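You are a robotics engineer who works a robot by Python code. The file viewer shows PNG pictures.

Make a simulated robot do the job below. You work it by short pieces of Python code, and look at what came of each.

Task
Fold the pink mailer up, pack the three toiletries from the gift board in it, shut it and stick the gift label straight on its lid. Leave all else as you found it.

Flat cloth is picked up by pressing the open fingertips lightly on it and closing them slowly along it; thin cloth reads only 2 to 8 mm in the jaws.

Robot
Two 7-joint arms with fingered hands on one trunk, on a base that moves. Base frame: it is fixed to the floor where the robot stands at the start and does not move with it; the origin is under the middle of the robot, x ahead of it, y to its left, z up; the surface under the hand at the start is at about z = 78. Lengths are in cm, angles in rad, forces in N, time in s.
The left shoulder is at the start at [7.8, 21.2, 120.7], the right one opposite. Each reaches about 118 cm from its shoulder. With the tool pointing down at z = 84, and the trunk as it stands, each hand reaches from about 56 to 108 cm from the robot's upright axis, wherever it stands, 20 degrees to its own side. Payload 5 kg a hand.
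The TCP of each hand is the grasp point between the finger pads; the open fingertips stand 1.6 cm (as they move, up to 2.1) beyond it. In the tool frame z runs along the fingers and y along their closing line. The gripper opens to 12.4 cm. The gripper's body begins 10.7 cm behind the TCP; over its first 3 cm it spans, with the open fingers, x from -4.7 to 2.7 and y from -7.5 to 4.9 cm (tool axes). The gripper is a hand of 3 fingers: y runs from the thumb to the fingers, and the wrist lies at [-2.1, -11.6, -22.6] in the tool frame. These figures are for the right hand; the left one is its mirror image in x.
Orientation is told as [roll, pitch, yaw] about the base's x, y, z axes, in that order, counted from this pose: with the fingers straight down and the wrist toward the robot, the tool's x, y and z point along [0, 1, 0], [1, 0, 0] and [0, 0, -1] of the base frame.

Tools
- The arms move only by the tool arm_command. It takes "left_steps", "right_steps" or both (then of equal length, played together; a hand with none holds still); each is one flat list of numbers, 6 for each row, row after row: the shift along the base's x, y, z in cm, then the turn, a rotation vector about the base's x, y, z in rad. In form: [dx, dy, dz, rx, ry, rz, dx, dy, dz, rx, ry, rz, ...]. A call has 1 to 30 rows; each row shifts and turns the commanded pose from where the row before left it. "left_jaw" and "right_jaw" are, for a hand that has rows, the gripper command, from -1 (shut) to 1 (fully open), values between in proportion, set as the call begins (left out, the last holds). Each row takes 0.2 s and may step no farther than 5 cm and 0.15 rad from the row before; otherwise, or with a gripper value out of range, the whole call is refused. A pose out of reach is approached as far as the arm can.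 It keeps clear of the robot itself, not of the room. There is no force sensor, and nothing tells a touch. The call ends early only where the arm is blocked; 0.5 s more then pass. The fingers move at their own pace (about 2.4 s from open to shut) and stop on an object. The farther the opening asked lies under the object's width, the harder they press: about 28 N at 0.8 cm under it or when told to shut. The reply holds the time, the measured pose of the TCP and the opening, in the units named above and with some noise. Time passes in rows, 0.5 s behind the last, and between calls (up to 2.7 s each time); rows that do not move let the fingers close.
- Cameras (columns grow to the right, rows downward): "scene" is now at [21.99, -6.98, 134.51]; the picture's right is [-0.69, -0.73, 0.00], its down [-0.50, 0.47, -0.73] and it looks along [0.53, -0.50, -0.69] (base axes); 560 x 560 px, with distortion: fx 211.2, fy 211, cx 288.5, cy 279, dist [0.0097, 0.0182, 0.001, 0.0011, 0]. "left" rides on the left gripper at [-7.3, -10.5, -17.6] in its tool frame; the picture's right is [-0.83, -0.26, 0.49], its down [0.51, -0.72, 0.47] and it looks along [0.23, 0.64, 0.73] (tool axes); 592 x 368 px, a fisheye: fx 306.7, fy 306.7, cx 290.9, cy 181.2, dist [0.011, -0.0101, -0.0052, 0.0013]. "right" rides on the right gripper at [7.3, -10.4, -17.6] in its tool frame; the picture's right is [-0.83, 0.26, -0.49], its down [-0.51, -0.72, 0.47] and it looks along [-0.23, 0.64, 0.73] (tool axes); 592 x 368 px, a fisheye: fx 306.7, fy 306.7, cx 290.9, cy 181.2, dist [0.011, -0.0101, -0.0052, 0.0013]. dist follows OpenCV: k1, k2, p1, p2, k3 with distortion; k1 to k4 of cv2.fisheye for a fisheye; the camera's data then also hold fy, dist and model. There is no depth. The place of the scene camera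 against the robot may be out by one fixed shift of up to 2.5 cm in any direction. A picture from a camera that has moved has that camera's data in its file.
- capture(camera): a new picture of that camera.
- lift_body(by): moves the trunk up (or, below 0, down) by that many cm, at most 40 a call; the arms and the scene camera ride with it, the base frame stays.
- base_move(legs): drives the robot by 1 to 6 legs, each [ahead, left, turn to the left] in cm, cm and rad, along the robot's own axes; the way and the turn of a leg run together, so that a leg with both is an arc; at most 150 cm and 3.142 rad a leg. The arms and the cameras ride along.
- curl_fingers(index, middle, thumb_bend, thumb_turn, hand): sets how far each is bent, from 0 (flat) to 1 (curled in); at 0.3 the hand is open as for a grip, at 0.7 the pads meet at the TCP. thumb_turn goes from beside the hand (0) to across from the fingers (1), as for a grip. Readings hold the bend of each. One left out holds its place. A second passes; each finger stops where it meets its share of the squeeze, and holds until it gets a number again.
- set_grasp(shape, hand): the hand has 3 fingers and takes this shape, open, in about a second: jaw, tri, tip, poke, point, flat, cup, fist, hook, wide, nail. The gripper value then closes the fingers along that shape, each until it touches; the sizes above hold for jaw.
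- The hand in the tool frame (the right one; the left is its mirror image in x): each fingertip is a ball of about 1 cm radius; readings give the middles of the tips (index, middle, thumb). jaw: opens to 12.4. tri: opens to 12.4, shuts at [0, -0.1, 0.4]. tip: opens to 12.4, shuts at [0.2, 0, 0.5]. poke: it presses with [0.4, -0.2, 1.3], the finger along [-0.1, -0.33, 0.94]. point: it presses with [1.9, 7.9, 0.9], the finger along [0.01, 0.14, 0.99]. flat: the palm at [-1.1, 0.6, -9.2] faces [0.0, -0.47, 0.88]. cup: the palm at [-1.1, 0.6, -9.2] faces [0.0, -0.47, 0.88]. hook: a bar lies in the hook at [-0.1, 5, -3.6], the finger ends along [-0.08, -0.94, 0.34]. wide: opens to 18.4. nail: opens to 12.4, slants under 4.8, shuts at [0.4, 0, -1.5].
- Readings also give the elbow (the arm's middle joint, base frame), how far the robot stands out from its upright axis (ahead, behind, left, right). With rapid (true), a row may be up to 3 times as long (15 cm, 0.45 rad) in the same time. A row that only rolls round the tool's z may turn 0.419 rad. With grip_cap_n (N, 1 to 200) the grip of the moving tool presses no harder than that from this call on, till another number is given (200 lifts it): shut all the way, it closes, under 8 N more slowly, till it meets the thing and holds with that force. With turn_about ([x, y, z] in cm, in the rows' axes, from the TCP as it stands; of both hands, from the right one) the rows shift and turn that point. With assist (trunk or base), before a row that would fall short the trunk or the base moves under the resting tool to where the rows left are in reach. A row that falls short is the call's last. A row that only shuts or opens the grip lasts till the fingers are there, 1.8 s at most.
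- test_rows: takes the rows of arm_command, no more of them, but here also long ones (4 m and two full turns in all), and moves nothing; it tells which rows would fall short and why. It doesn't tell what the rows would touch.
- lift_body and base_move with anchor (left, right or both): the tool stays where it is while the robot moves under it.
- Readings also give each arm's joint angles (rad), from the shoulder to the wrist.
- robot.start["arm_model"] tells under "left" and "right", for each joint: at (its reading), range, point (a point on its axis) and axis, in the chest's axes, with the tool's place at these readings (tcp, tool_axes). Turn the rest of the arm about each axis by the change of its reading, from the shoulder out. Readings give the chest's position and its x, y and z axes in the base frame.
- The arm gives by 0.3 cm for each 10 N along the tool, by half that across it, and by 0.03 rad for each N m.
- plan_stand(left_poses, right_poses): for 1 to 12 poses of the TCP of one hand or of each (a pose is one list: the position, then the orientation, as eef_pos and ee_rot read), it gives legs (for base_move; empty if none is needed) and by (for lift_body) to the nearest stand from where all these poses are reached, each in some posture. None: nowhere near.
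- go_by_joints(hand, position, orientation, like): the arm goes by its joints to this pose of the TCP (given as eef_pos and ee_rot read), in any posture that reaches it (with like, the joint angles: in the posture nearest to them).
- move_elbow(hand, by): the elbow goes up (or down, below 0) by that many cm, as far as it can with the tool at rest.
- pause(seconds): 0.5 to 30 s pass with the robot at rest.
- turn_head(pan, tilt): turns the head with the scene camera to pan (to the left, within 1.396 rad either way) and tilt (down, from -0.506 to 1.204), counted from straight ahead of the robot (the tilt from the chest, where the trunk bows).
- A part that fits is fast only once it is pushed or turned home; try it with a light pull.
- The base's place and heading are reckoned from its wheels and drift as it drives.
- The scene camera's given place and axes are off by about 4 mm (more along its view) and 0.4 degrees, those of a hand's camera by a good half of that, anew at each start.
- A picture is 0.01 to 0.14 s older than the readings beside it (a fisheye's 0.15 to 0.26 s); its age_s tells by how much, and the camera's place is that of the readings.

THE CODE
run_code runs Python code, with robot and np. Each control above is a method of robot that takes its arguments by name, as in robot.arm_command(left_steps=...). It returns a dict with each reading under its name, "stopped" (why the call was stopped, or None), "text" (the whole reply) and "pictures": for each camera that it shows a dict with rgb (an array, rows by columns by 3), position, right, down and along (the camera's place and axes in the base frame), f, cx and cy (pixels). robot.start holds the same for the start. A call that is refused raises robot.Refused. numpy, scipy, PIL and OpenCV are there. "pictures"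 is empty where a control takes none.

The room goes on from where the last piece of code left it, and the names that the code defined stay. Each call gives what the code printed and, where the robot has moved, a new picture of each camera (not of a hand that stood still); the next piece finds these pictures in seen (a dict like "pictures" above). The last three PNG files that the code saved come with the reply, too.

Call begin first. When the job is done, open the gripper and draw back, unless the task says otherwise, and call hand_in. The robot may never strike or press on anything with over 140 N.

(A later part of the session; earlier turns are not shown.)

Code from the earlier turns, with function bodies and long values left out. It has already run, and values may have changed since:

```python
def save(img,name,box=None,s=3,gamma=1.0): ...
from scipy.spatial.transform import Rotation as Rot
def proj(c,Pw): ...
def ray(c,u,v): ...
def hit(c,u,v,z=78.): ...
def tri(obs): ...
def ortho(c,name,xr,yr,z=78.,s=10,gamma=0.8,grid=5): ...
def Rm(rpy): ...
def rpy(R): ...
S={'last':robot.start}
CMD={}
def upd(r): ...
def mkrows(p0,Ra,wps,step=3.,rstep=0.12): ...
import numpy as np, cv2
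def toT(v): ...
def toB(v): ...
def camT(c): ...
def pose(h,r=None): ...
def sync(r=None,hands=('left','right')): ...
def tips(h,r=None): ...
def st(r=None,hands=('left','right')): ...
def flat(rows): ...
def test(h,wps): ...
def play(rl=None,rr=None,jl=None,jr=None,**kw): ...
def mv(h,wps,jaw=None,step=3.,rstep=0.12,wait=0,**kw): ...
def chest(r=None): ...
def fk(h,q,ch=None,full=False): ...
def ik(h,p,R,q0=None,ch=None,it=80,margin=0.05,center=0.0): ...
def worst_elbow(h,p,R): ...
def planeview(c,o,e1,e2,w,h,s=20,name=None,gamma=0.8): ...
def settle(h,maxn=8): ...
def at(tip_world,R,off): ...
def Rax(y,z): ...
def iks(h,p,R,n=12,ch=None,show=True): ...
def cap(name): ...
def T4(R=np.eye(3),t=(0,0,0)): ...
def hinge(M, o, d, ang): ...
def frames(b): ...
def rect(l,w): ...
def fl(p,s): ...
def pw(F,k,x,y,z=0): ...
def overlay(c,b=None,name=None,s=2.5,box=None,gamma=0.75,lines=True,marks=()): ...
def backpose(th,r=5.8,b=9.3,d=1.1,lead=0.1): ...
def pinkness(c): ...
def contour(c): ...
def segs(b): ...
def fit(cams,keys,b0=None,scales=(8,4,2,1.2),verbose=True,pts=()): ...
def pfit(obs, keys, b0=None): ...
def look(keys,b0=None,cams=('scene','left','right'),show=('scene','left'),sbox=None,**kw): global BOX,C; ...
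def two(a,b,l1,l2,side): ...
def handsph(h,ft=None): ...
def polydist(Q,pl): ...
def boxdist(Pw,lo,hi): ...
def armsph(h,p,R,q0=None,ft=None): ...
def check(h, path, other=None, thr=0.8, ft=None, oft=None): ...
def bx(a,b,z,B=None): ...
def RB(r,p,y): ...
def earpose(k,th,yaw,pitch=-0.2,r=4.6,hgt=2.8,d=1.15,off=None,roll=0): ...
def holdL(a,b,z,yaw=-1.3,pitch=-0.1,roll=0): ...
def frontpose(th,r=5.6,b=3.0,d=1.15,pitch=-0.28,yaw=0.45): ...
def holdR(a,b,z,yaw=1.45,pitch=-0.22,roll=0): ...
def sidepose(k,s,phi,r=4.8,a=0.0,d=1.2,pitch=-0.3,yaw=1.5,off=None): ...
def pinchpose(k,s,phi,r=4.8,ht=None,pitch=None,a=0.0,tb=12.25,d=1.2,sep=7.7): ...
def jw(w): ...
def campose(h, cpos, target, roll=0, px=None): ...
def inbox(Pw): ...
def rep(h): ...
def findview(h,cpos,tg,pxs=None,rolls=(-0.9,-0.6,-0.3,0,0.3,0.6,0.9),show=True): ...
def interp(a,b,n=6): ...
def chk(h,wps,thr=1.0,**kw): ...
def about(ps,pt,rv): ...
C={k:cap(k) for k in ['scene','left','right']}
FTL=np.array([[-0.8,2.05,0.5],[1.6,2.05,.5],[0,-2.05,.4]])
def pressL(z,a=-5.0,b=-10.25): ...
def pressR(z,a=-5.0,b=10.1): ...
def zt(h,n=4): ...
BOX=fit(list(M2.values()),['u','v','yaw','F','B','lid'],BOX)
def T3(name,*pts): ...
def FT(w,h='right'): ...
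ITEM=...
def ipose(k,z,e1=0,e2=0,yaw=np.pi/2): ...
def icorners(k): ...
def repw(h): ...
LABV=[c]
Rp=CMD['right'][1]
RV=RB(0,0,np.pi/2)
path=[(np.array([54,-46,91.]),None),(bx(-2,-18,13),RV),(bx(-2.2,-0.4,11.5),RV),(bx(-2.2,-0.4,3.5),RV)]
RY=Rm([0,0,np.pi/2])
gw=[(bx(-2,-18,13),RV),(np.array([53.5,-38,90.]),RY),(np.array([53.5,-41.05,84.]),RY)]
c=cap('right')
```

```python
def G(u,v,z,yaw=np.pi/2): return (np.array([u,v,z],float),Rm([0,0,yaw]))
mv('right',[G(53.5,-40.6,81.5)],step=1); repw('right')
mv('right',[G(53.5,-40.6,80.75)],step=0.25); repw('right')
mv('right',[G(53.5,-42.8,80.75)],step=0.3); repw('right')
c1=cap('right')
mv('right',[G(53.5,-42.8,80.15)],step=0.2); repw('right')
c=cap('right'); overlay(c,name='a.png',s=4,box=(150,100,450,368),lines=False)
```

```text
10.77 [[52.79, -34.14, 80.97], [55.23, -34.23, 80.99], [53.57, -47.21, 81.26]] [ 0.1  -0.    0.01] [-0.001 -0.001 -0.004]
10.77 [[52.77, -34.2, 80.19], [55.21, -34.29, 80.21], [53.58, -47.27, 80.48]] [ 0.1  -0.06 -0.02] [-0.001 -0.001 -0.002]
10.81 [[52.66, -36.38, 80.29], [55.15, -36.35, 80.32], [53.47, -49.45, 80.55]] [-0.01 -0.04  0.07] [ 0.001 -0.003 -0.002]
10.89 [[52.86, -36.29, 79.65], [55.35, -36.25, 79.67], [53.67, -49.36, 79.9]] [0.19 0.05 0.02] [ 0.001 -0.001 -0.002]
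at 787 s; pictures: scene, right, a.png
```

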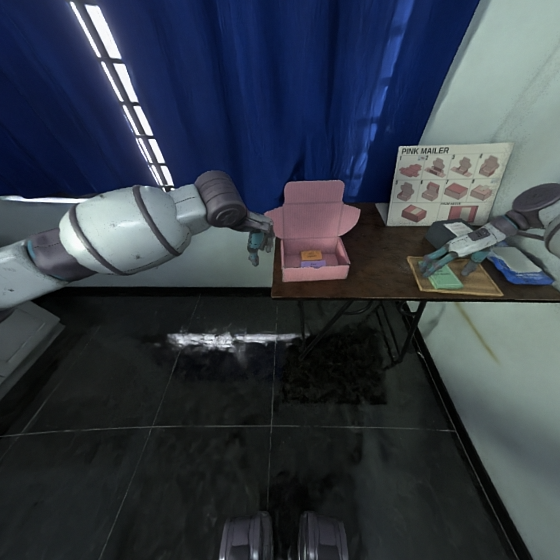

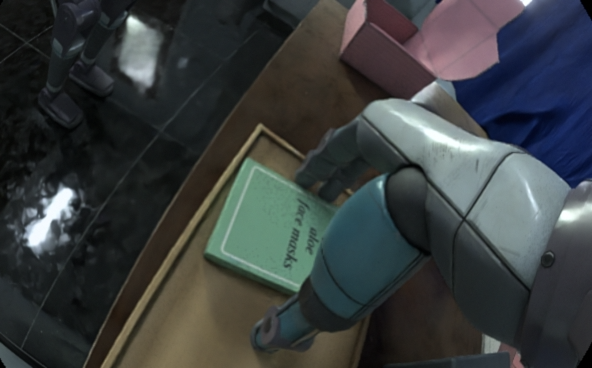

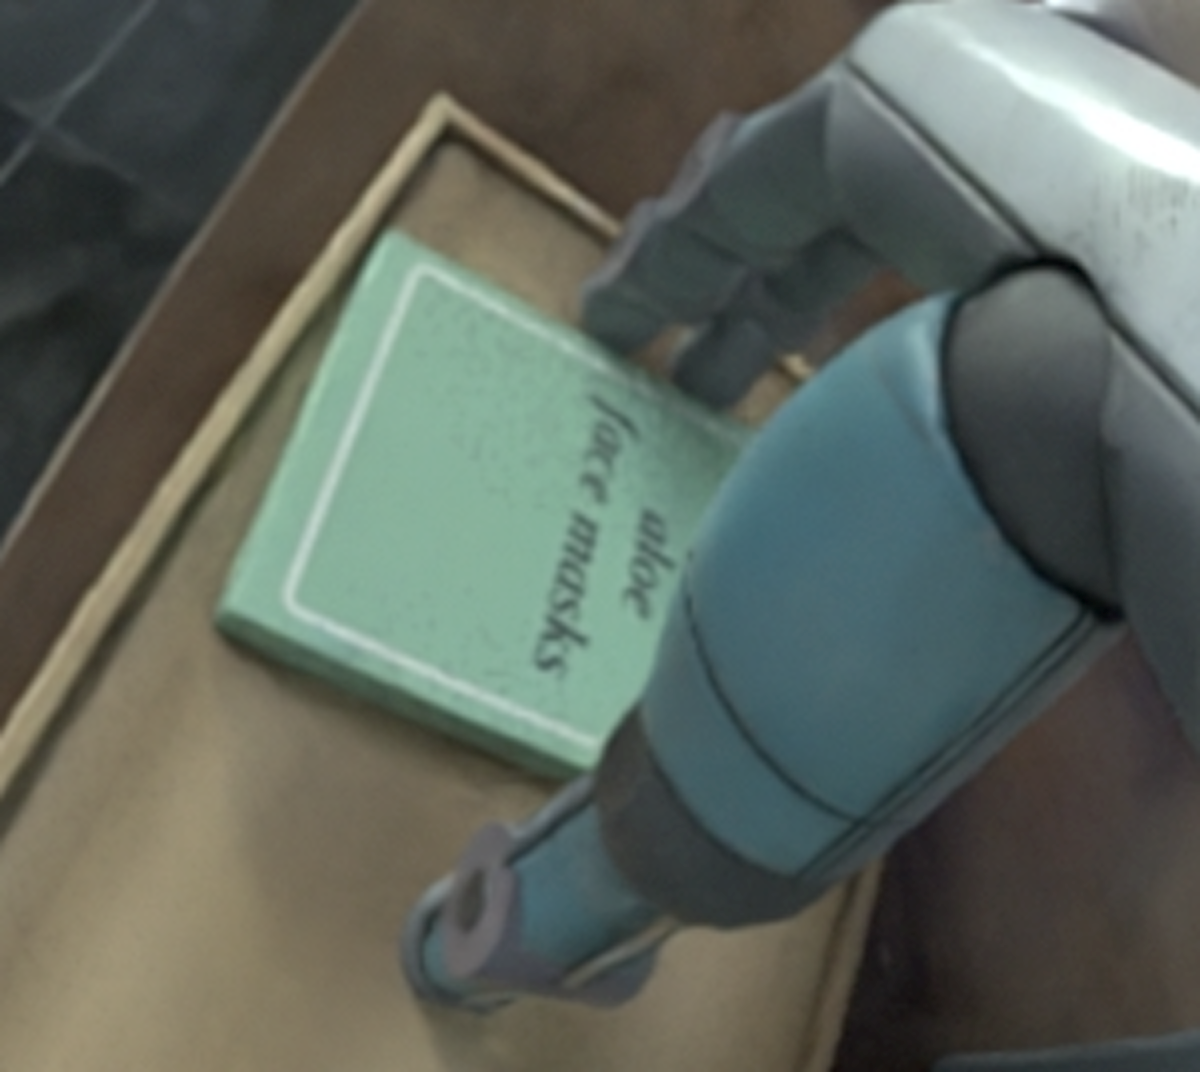

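```python
Rg=Rm([0,-0.02,np.pi/2])
mv('right',[(np.array([53.5,-42.3,80.05]),Rg)],jaw=-1,grip_cap_n=12,step=0.15); settle('right'); repw('right')
mv('right',[(np.array([53.6,-42.5,81.8]),Rg)],step=0.5); repw('right')
c1=cap('right')
pth=[(np.array([53.8,-44.5,81.8]),Rm([0,-0.02,np.pi/4])),(np.array([54.0,-45,81.8]),Rm([0,-0.02,0]))]
chk('right',pth,thr=2.0)
if S['last']['right_gripper_width']>7.5:
    mv('right',pth,step=1,rstep=0.1); repw('right')
upd(robot.pause(seconds=0.5))
c=cap('right'); overlay(c,name='a.png',s=3,box=(100,60,450,368),lines=False)
```

```text
7.89 [[52.44, -37.33, 79.7], [55.0, -37.06, 79.78], [53.39, -47.31, 79.94]] [-0.12 -0.03  0.15] [-0.01  -0.003 -0.001]
7.89 [[52.58, -37.52, 81.35], [55.14, -37.26, 81.43], [53.52, -47.44, 81.34]] [-0.08 -0.04  0.02] [-0.003 -0.001 -0.002]
  clear: mid/label 1.3@11, thbtip/board 1.4@0, mid/disp 1.4@9, midtip/board 1.5@0, idxtip/board 1.5@11 | q [ 1.52  1.36 -1.25  1.64  1.17 -0.71  0.42]
7.89 [[58.96, -44.11, 81.54], [59.23, -46.67, 81.63], [49.05, -45.09, 81.51]] [-0.05 -0.07  0.2 ] [-0.003  0.001  0.002]
at 794 s; pictures: scene, right, a.png
```

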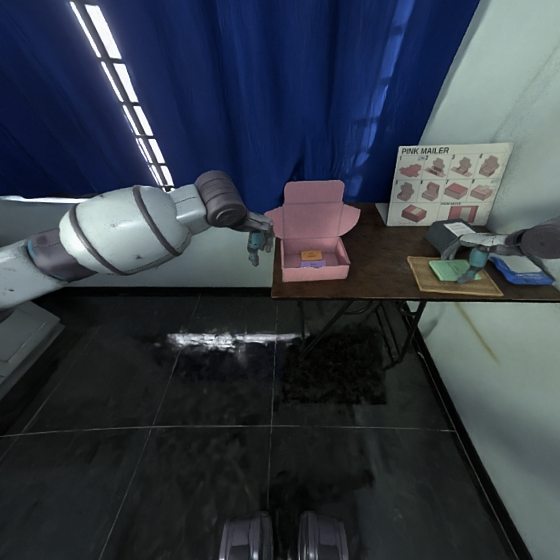

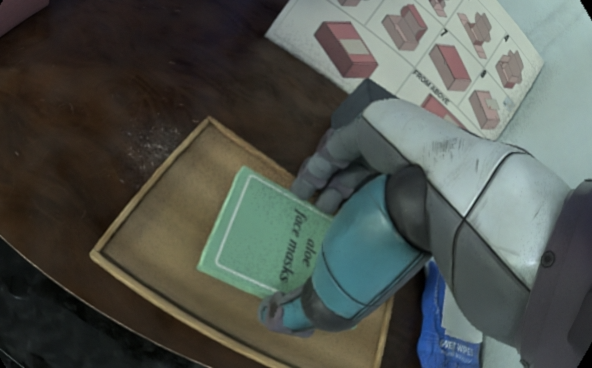

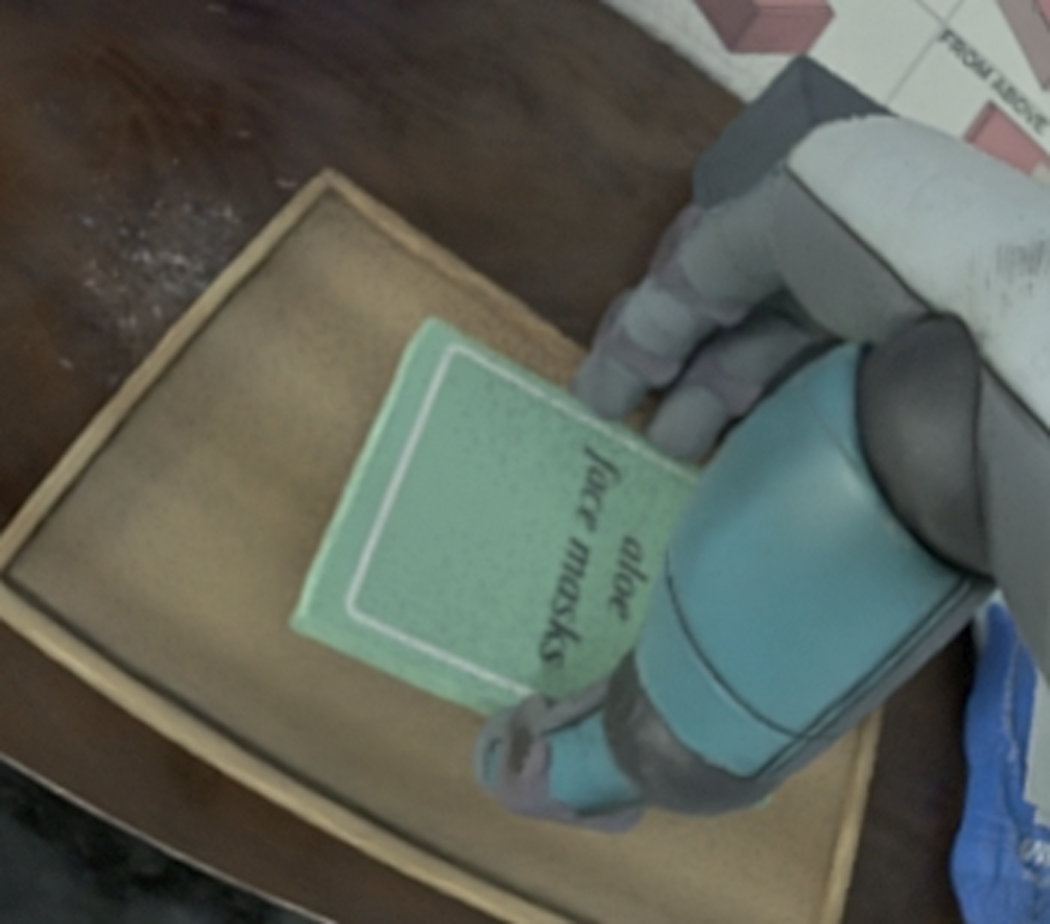

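```python
R_=CMD['right'][1]
mv('right',[(np.array([54.0,-45,80.2]),R_)],step=0.4); repw('right')
mv('right',[tuple(CMD['right'])],jaw=jw(8.9),wait=2); settle('right'); repw('right')
mv('right',[(np.array([53.6,-45,83.]),R_),(np.array([51.5,-44.5,89.]),R_)],step=1.2)
upd(robot.pause(seconds=0.6)); GV=[cap('right')]
mv('right',[G(52.5,-44.5,89)],step=2)
r=upd(robot.set_grasp(shape='wide',hand='right')); settle('right')
def tt(h):
    p,R=pose(h); return np.round((tips(h)-p)@R,2).tolist()
print(S['last']['right_gripper_width'],tt('right'))
for j in (0.55,0.45,0.3):
    mv('right',[tuple(CMD['right'])],jaw=j); settle('right'); print(j,S['last']['right_gripper_width'],tt('right'))
GV.append(cap('right'))
for c,n in zip(GV,'ab'): overlay(c,name=n+'.png',s=3,box=(0,0,400,368),lines=False)
```

```text
7.89 [[59.06, -44.15, 79.93], [59.33, -46.71, 80.0], [49.15, -45.14, 79.87]] [ 0.05 -0.12  0.17] [ 0.    -0.001  0.003]
8.85 [[59.49, -44.22, 79.99], [59.55, -46.77, 80.03], [48.58, -45.11, 79.86]] [ 0.05 -0.13  0.19] [ 0.    -0.001  0.003]
18.41 [[0.88, 10.04, -1.86], [-1.55, 10.09, -1.76], [0.01, -10.34, -2.04]]
0.55 14.39 [[0.85, 8.01, -0.17], [-1.52, 8.06, -0.01], [0.04, -8.14, -0.35]]
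0.45 13.17 [[0.83, 7.57, 0.17], [-1.46, 7.54, 0.29], [0.03, -7.77, -0.0]]
0.3 11.62 [[0.74, 6.89, 0.46], [-1.5, 7.04, 0.3], [0.02, -7.02, 0.38]]
at 815 s; pictures: scene, right, a.png, b.png
```

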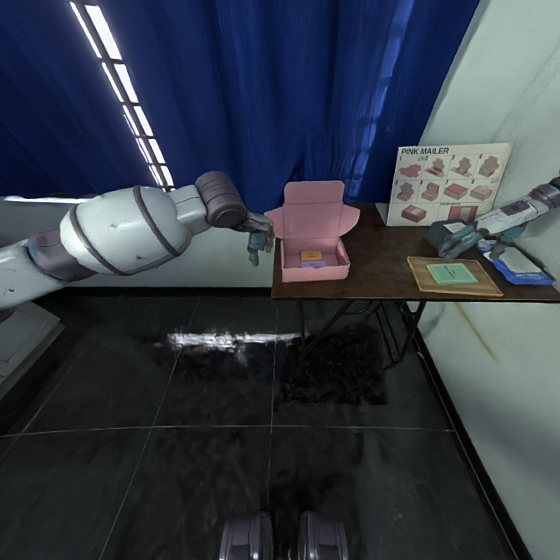

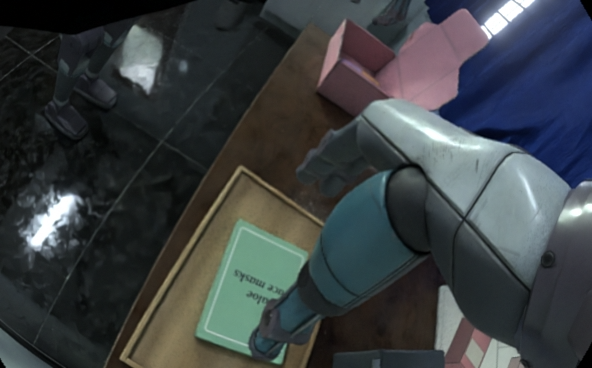

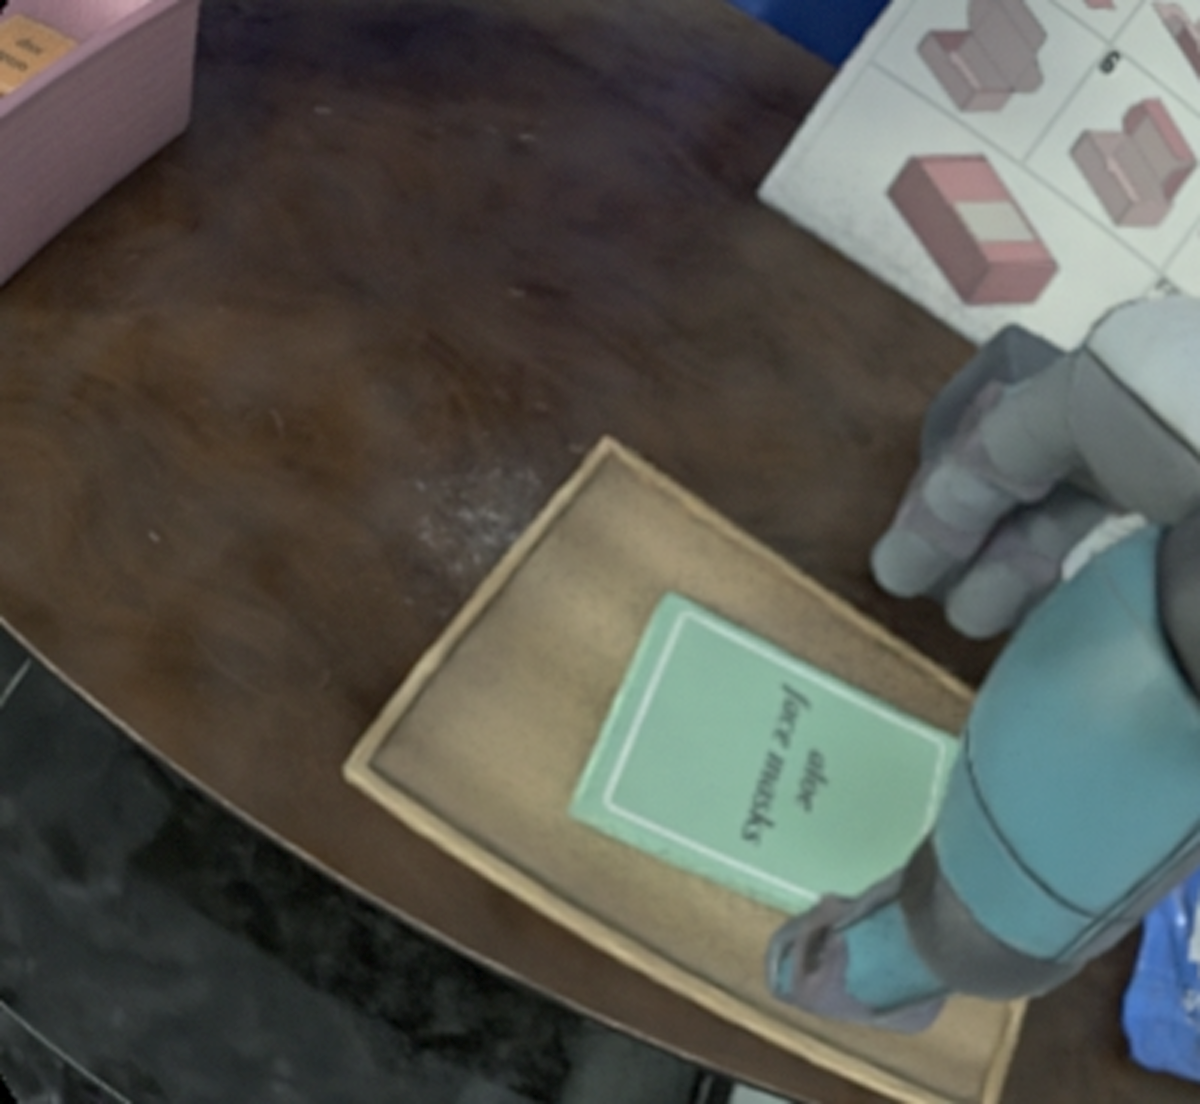

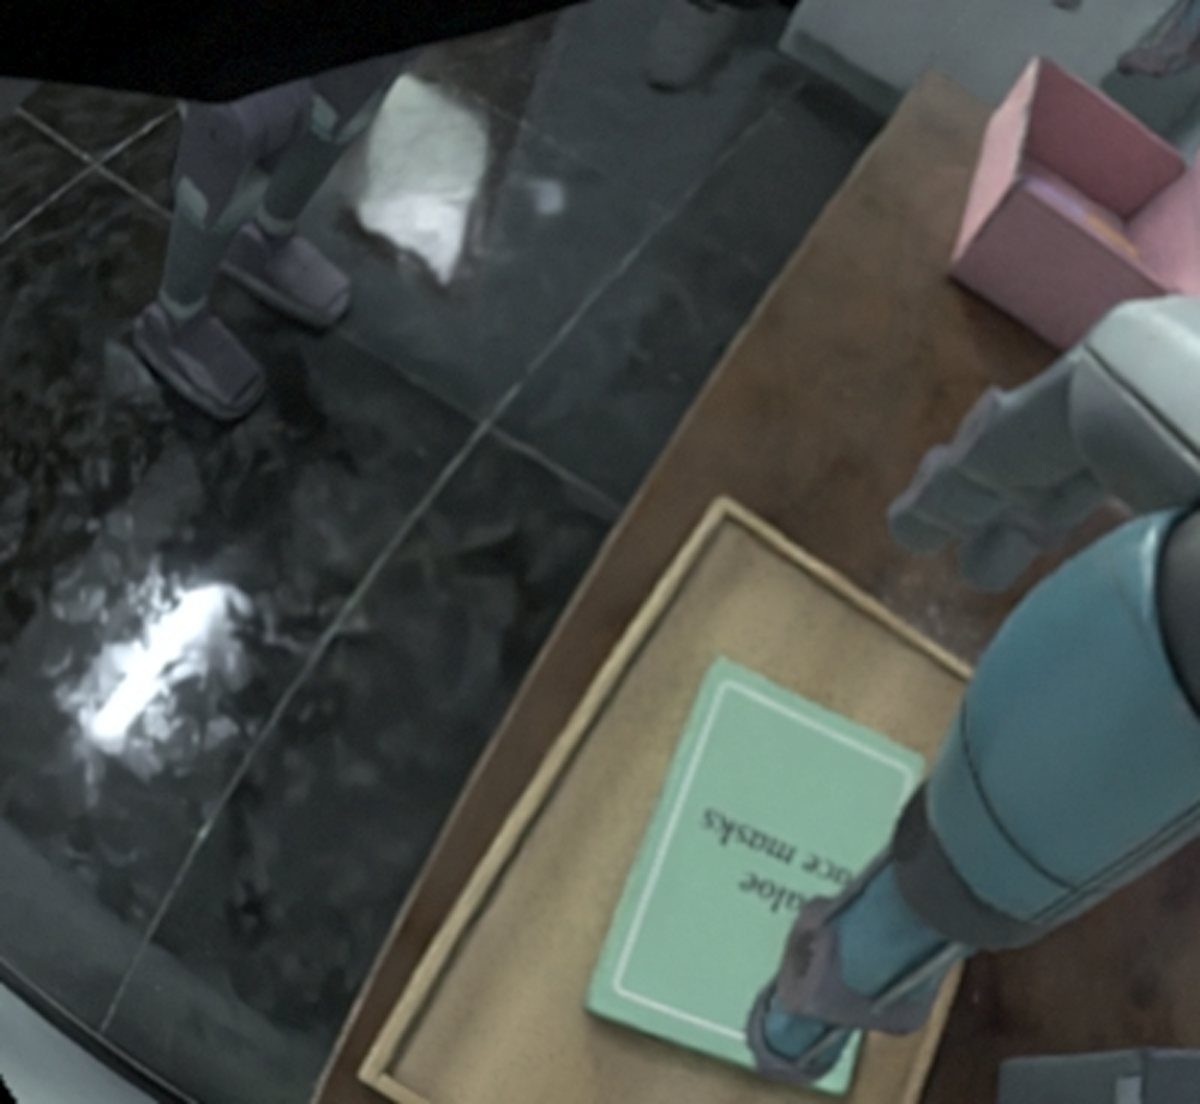

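```python
BLp,e1=tri([(GV[0],686/3,612/3),(GV[1],910/3,772/3)]); FLp,e2=tri([(GV[0],607/3,806/3),(GV[1],726/3,680/3)])
zt_=(BLp[2]+FLp[2])/2
BRp=hit(GV[0],943/3,743/3,zt_); FRp=hit(GV[1],616/3,989/3,zt_)
print(np.round([BLp,FLp,BRp,FRp],2),e1,e2)
cg=(BLp+FLp+BRp+FRp)/4; d=(BLp+FLp-BRp-FRp); yg=np.arctan2(d[1],d[0])-np.pi/2
print(cg,yg)
ITEM['g']=dict(c=cg[:2],yaw=yg,L=12.3,W=8.3,top=zt_)
mv('right',[ipose('g',83,-0.8,0)],jaw=0.45,step=1.5); settle('right'); repw('right')
c=cap('right'); overlay(c,name='a.png',s=3,box=(100,60,450,368),lines=False,marks=icorners('g'))
```

```text
[[ 57.6  -40.05  79.79]
 [ 50.1  -40.41  79.96]
 [ 57.99 -50.69  79.87]
 [ 50.76 -51.1   79.87]] [array([ 0.1, -0.5]), array([-0.5,  0. ])] [array([ 0.3, -1.2]), array([-1.1, -0.2])]
[ 54.11211187 -45.5633817   79.87193838] 0.04923737151731489
13.36 [[52.1, -38.21, 82.76], [54.44, -38.01, 82.68], [53.67, -53.48, 82.89]] [ 0.03 -0.15 -0.11] [-0.004 -0.    -0.002]
at 818 s; pictures: scene, right, a.png
```

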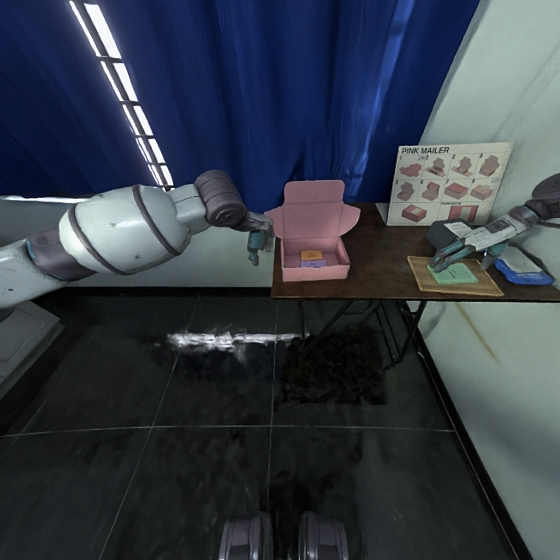

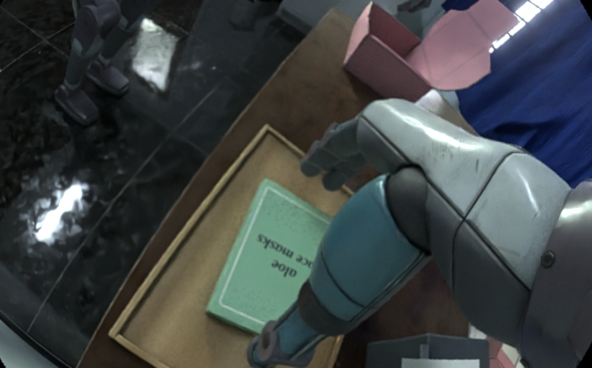

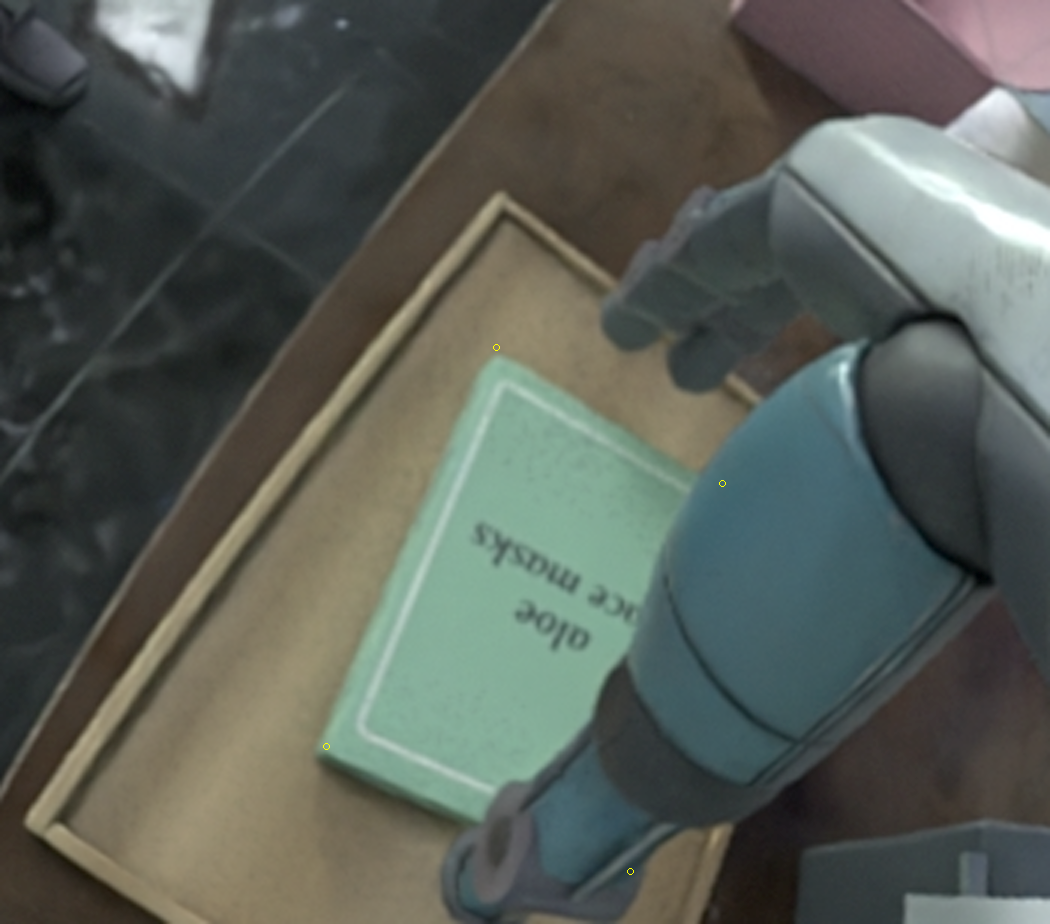

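```python
p_,R_=ipose('g',80.0,-0.7,-0.1); R_=Rm([0,-0.012,np.pi/2+yg])
mv('right',[(p_+np.array([0,0,1]),R_)],step=1); mv('right',[(p_,R_)],step=0.25); repw('right')
mv('right',[(p_,R_)],jaw=-1,grip_cap_n=14,wait=3); settle('right'); repw('right')
mv('right',[(p_+np.array([0,0,3.5]),R_)],step=0.7); upd(robot.pause(seconds=0.8)); repw('right')
c=cap('right'); overlay(c,name='a.png',s=3,box=(100,60,450,368),lines=False,marks=[p+np.array([0,0,3.5]) for p in icorners('g')])
```

```text
13.36 [[52.24, -38.43, 80.0], [54.58, -38.23, 79.92], [53.81, -53.7, 79.89]] [ 0.07 -0.28  0.01] [ 0.    -0.001 -0.002]
12.14 [[52.26, -39.28, 79.74], [54.64, -39.09, 79.68], [53.78, -53.23, 79.84]] [ 0.06 -0.34  0.15] [ 0.    -0.001 -0.002]
12.14 [[52.21, -39.05, 82.91], [54.59, -38.86, 82.85], [53.73, -52.99, 83.01]] [ 0.01 -0.11 -0.18] [ 0.    -0.001 -0.002]
at 825 s; pictures: scene, right, a.png
```

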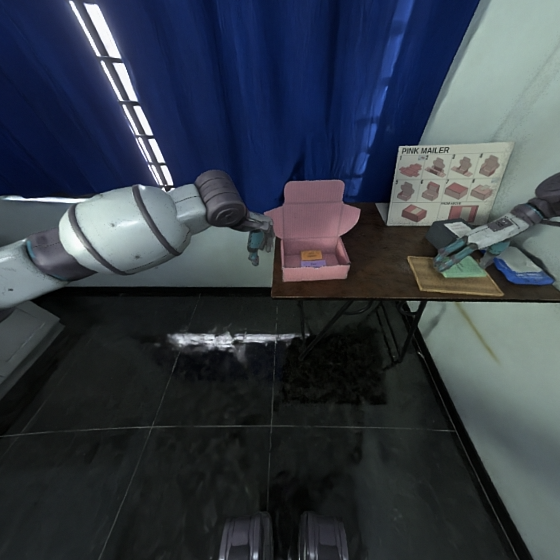

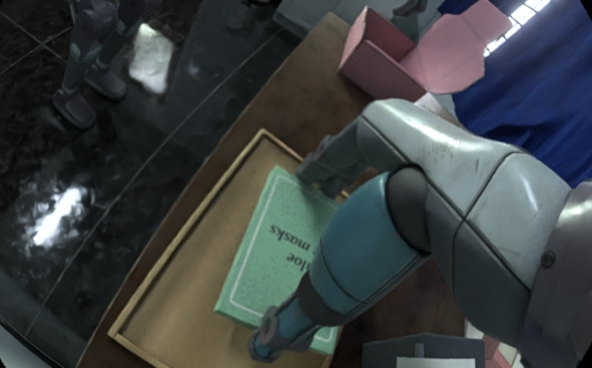

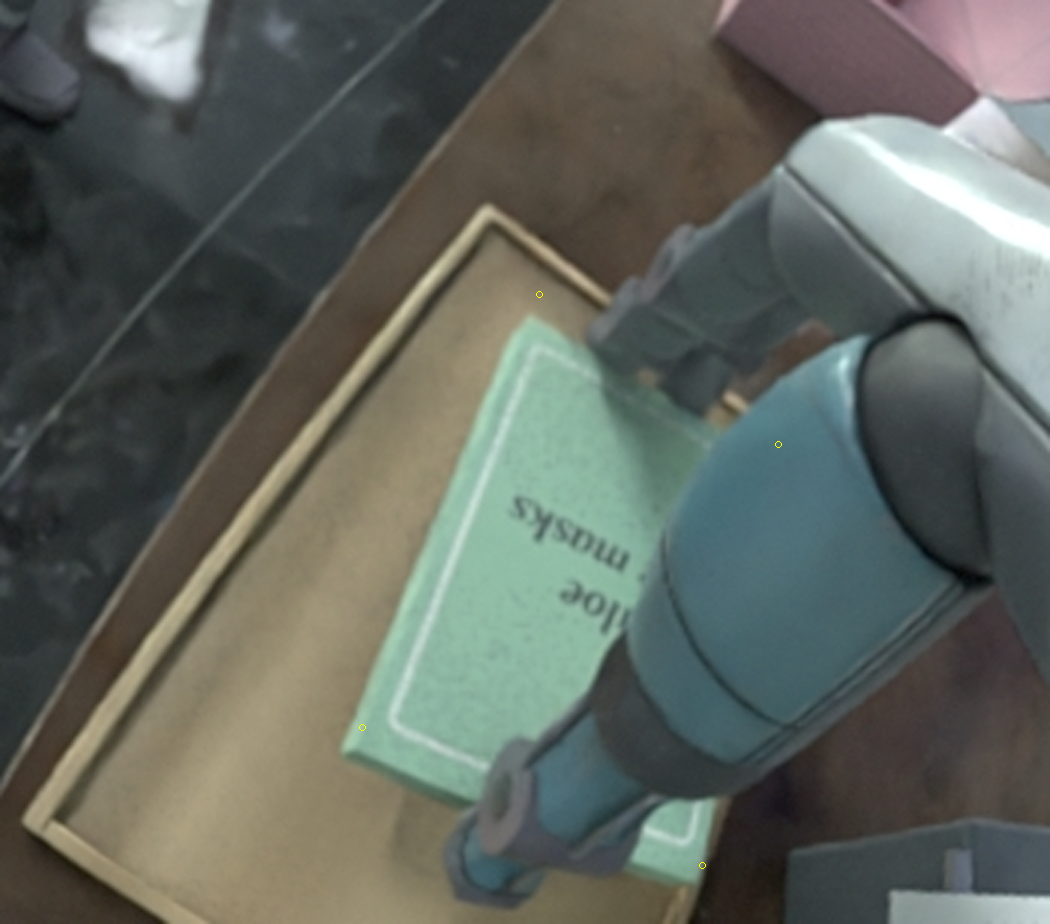

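```python
def tiltb(t,R): return Rot.from_rotvec(np.array([-np.sin(BOX['yaw']),np.cos(BOX['yaw']),0])*t).as_matrix()@R
RG=tiltb(-0.08,RB(0,-0.012,np.pi/2))
path=[(np.array([54,-43,91.]),None),(bx(-2,-18,13),RG),(bx(0.3,-0.4,11.5),RG)]
chk('right',path+[(bx(1.2,-0.4,3.5),RG)],thr=1.2,ft=FT(12.9))
mv('right',path,step=2.5); upd(robot.pause(seconds=0.7)); rep('right')
look(['u','v','yaw'],show=('left','right'))
```

```text
clear: thbtip/rR 1.0@20, thbtip/iR 1.0@20 | q [ 1.68  0.65 -1.27  1.4   1.78 -1.13 -1.09]
11.96 [[-0.62, 6.43, 10.98], [1.7, 6.44, 11.14], [0.15, -7.41, 11.13]] [-0.16  0.12 -0.03] [-0.002 -0.006  0.004]
{'u': 58.8, 'v': 1.93, 'yaw': 0.06} n 836 med 0.8
at 831 s; pictures: scene, right, a.png, b.png
```

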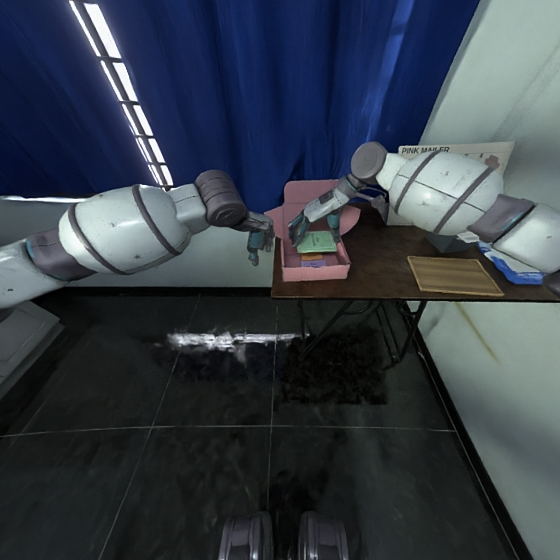

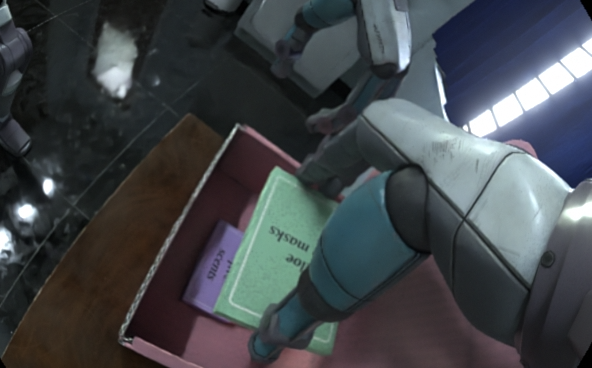

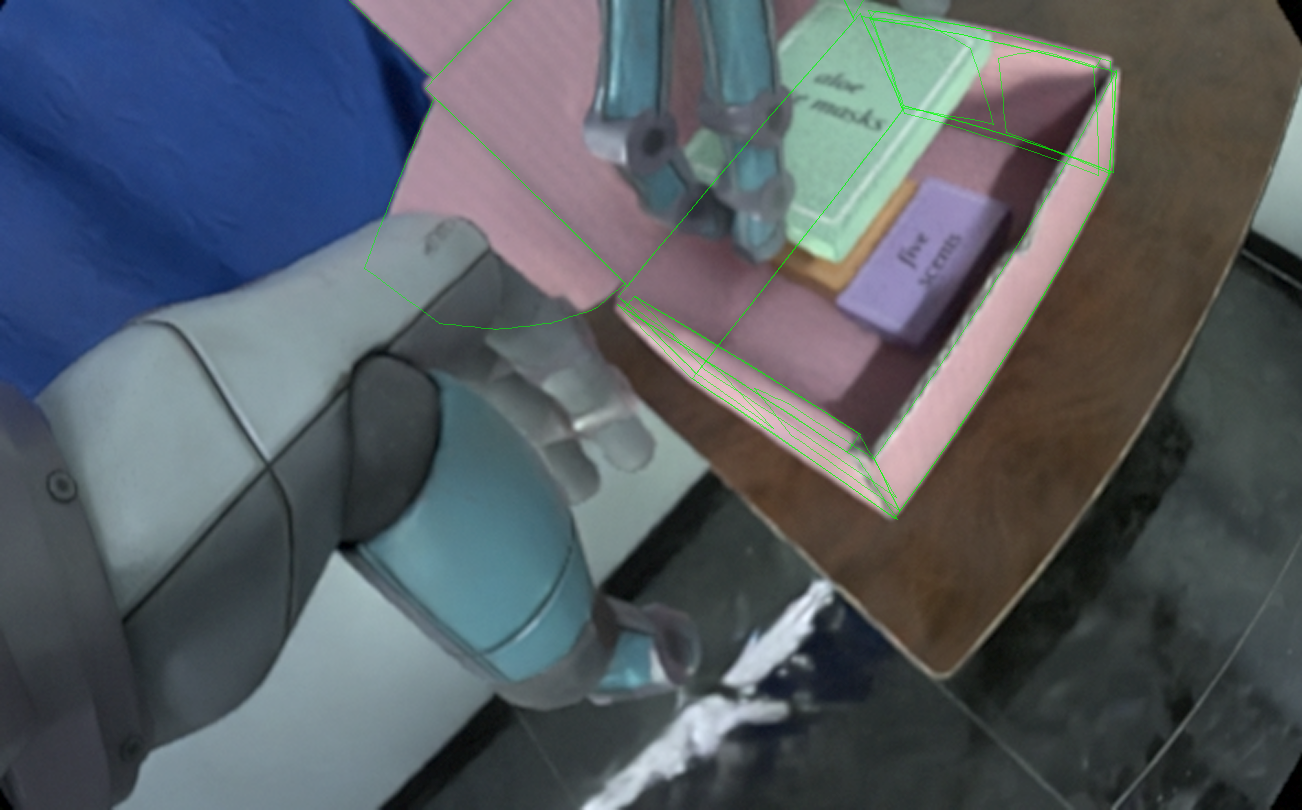

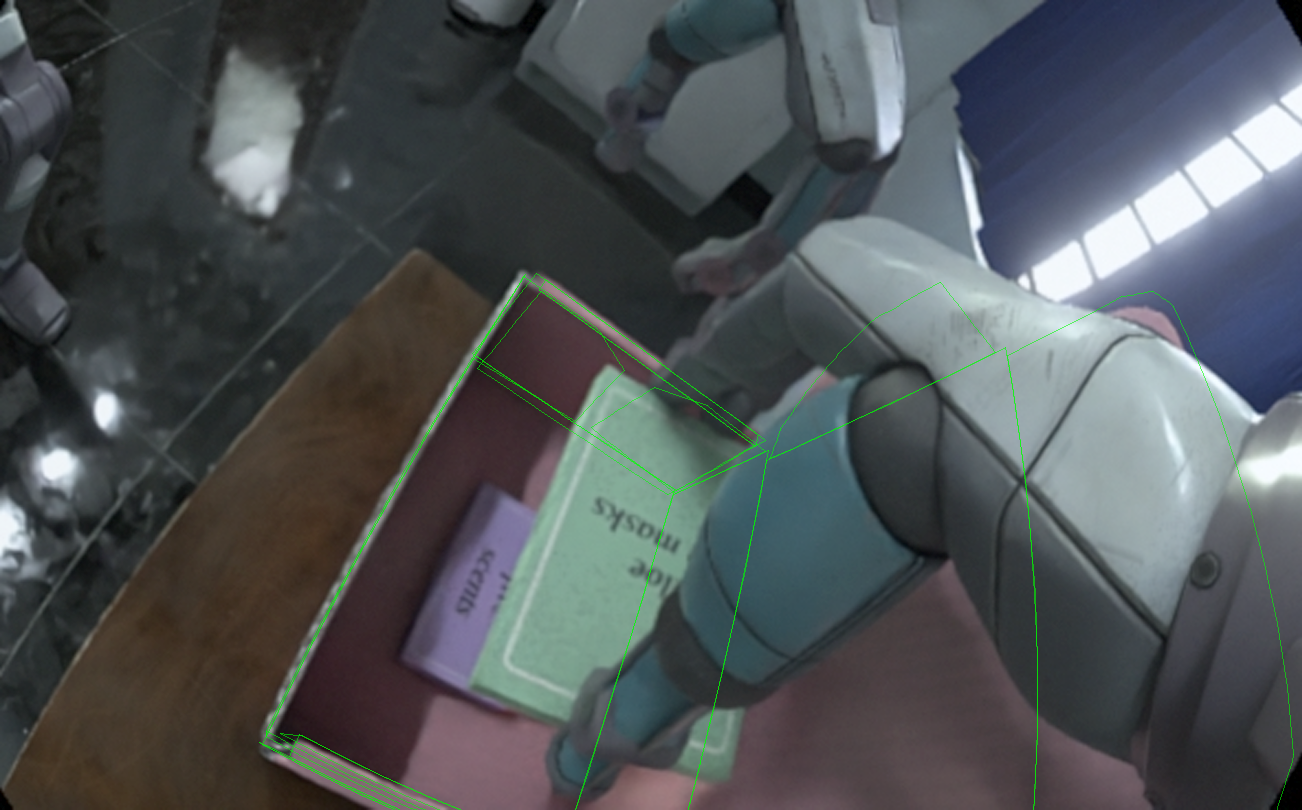

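```python
mv('right',[(bx(1.0,-0.25,6.5),RG)],step=1); rep('right')
mv('right',[(bx(1.3,-0.25,4.3),RG)],step=0.5); rep('right')
for z in (3.8,3.5,3.3):
    mv('right',[(bx(1.3,-0.25,z),RG)],step=0.15); rep('right')
    if pose('right')[0][2]-CMD['right'][0][2]>0.2: break
mv('right',[tuple(CMD['right'])],jaw=0.43,wait=2); settle('right'); rep('right')
mv('right',[(bx(0.9,-0.25,8),RG),(bx(0.3,-0.4,12),RG)],step=1.2)
mv('right',[(bx(-2,-16,13),RG)],step=2.5)
upd(robot.pause(seconds=0.8))
look(['u','v','yaw'],show=('left','right'))
```

```text
12.2 [[0.23, 6.38, 6.2], [2.54, 6.39, 6.35], [1.22, -7.53, 6.48]] [ 0.03 -0.07  0.19] [-0.003 -0.003  0.004]
12.2 [[0.56, 6.42, 3.95], [2.87, 6.43, 4.1], [1.54, -7.48, 4.23]] [ 0.06 -0.02  0.14] [-0.003 -0.003  0.004]
12.2 [[0.48, 6.43, 3.45], [2.8, 6.51, 3.62], [1.51, -7.52, 3.68]] [-0.02  0.05  0.17] [-0.004 -0.003  0.004]
12.2 [[0.42, 6.33, 3.13], [2.82, 6.38, 3.32], [1.44, -7.63, 3.32]] [-0.09 -0.06  0.13] [-0.001 -0.003  0.003]
12.14 [[0.46, 6.34, 3.11], [2.86, 6.39, 3.3], [1.49, -7.62, 3.26]] [-0.04 -0.05  0.29] [ 0.002 -0.003  0.004]
12.87 [[0.34, 7.23, 3.15], [2.69, 7.22, 3.21], [1.29, -7.89, 3.3]] [-0.14 -0.04  0.09] [-0.003 -0.003  0.005]
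{'u': 58.8, 'v': 1.8, 'yaw': 0.056} n 1086 med 0.64
at 848 s; pictures: scene, right, a.png, b.png
```

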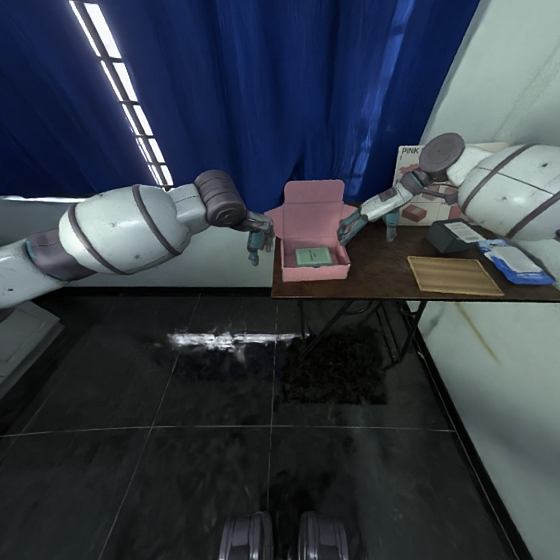

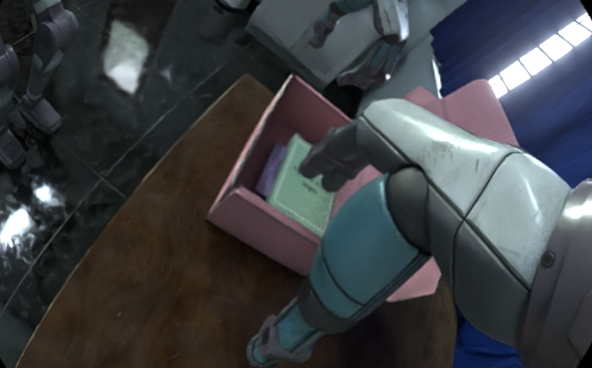

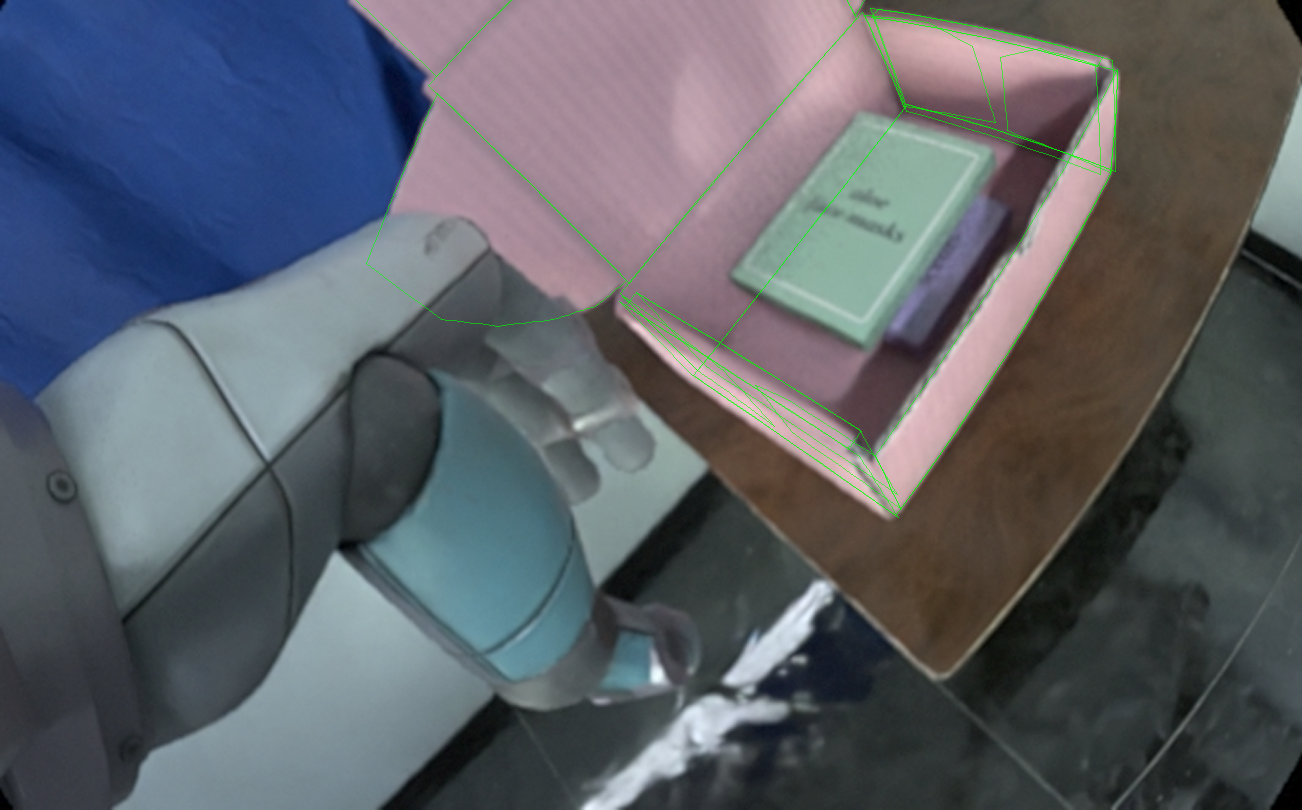

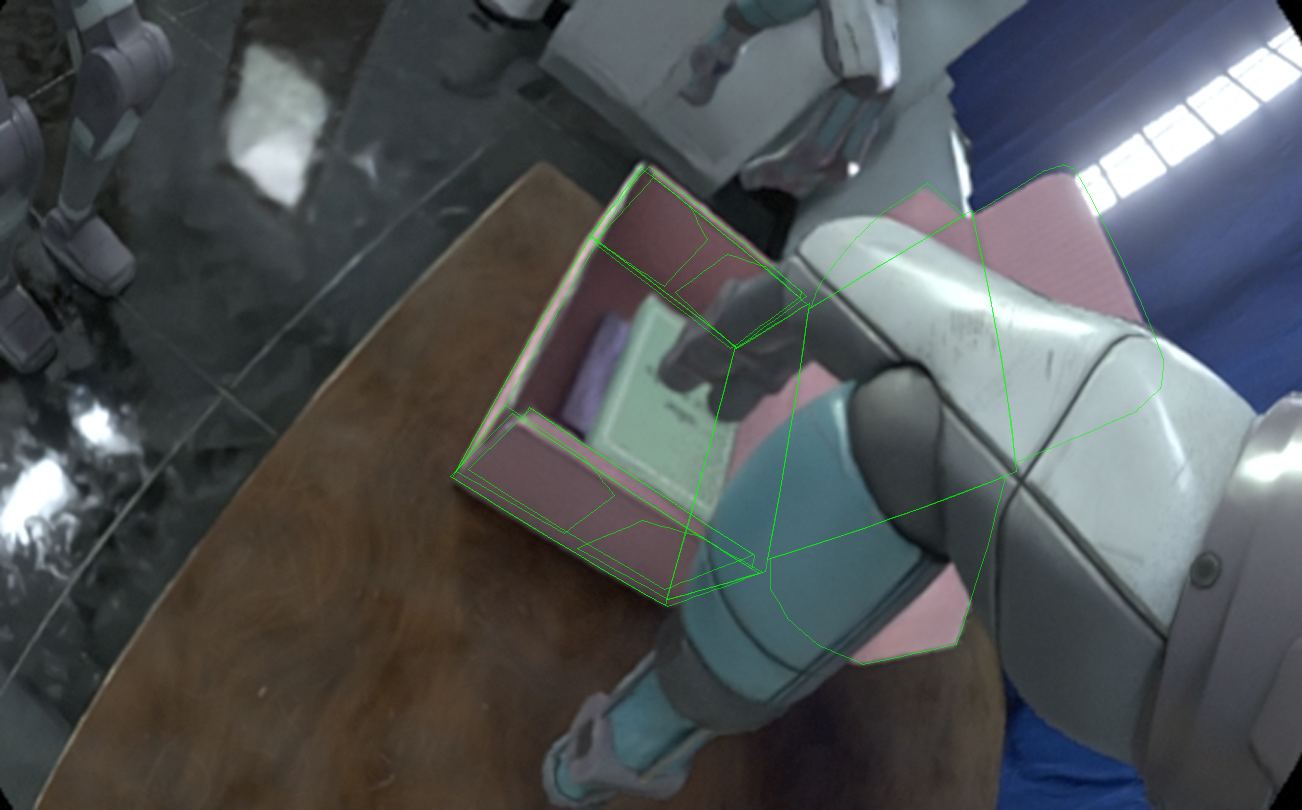

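```python
BOX.update(u=58.8,v=1.88,yaw=0.058,F=86,B=86,lid=-0.5)
def tuckpose(phi,th=None,r=5.3,b=-2.0,lead=0.0):
    bb=dict(BOX,tuck=phi); 
    if th is not None: bb['lid']=th
    F=frames(bb); M=F['tuck'][:3,:3]
    z=-M[:,0]; y=-M[:,2]; R=np.array([np.cross(y,z),y,z]).T
    R=Rot.from_rotvec(-M[:,1]*lead).as_matrix()@R
    P=pw(F,'tuck',r,b,0)
    return (P-R@np.array([0,0,0.45]),R),bb
for phi in (0,30,60,80,95):
    w,bb=tuckpose(phi,lead=0.0); print(phi,inbox(w[0]),np.round(rpy(w[1]),2),worst_elbow('right',*w)); check('right',[(w,bb)],thr=2.0,ft=FT(0.3))
print(np.round(rpy(tuckpose(30,lead=0.1)[0][1]),2))
RHL=RB(0.0,-0.45,-1.57)
def rimL(z,a=-4.5,b=10.45): return at(bx(a,b,z),RHL,(0.4,2.05,0.5))
check('left',[(rimL(8.4),dict(BOX,tuck=95))],thr=2,ft=FTL); print(np.round(inbox([rimL(8.4)[0]+RHL@f for f in FTL]),1))
```

```text
0 [ 8.73 -2.   25.97] [0.   0.08 0.06] (np.float64(-35.2), np.float64(70.7))
  clear: midtip/tuck 0.0@0, idxtip/tuck 0.1@0, thbtip/tuck 0.1@0, thb/tuck 0.3@0, mid/tuck 0.4@0, idx/tuck 0.4@0 | q [ 2.04  0.63 -1.36  1.55  1.1  -1.38  0.86]
30 [ 5.8  -2.   25.43] [ 0.   -0.45  0.06] (np.float64(-42.0), np.float64(57.1))
  clear: midtip/tuck 0.0@0, idxtip/tuck 0.0@0, thbtip/tuck 0.1@0, thb/tuck 0.3@0, mid/tuck 0.4@0, idx/tuck 0.4@0 | q [ 1.69  0.75 -1.11  1.97  0.43 -1.27  1.07]
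60 [ 3.54 -2.   23.5 ] [-0.   -0.97  0.06] (np.float64(-43.9), np.float64(52.2))
  clear: midtip/tuck 0.1@0, idxtip/tuck 0.1@0, thbtip/tuck 0.1@0, thb/tuck 0.3@0, mid/tuck 0.4@0, idx/tuck 0.4@0 | q [ 0.91  0.4  -0.44  2.1  -0.31 -0.86  0.72]
80 [ 2.71 -2.   21.68] [ 0.   -1.32  0.06] (np.float64(-42.7), np.float64(56.0))
  clear: midtip/tuck 0.0@0, idxtip/tuck 0.0@0, thbtip/tuck 0.1@0, thb/tuck 0.3@0, mid/tuck 0.4@0, idx/tuck 0.4@0 | q [ 0.86  0.52 -0.6   1.99  2.04  0.66 -1.65]
95 [ 2.53 -2.   20.19] [ 3.14 -1.56 -3.08] (np.float64(-40.3), np.float64(61.8))
  clear: midtip/tuck 0.0@0, idxtip/tuck 0.1@0, thbtip/tuck 0.1@0, thb/tuck 0.3@0, mid/tuck 0.4@0, idx/tuck 0.4@0 | q [ 0.98  0.62 -0.87  1.83  1.54  0.92 -1.1 ]
[ 0.   -0.55  0.06]
  clear: idxtip/sL -0.0@0, midtip/sL -0.0@0, idxtip/rL -0.0@0, midtip/rL -0.0@0, idxtip/iL 0.0@0, midtip/iL 0.0@0, idxtip/eFL 0.2@0, midtip/eFL 0.2@0, idxtip/F 0.8@0, mid/sL 1.2@0, idx/sL 1.2@0, mid/rL 1.2@0, idx/rL 1.2@0, mid/iL 1.3@0, idx/iL 1.3@0, idx/eFL 1.4@0, mid/eFL 1.5@0, idx/F 1.7@0 | q [ 1.49  0.74 -1.12  1.62  2.04 -0.88 -1.06]
[[-5.7 10.4  8.4]
 [-3.3 10.4  8.4]
 [-4.9 14.2  6.7]]
at 848 s; pictures: none, as the robot has not moved
```

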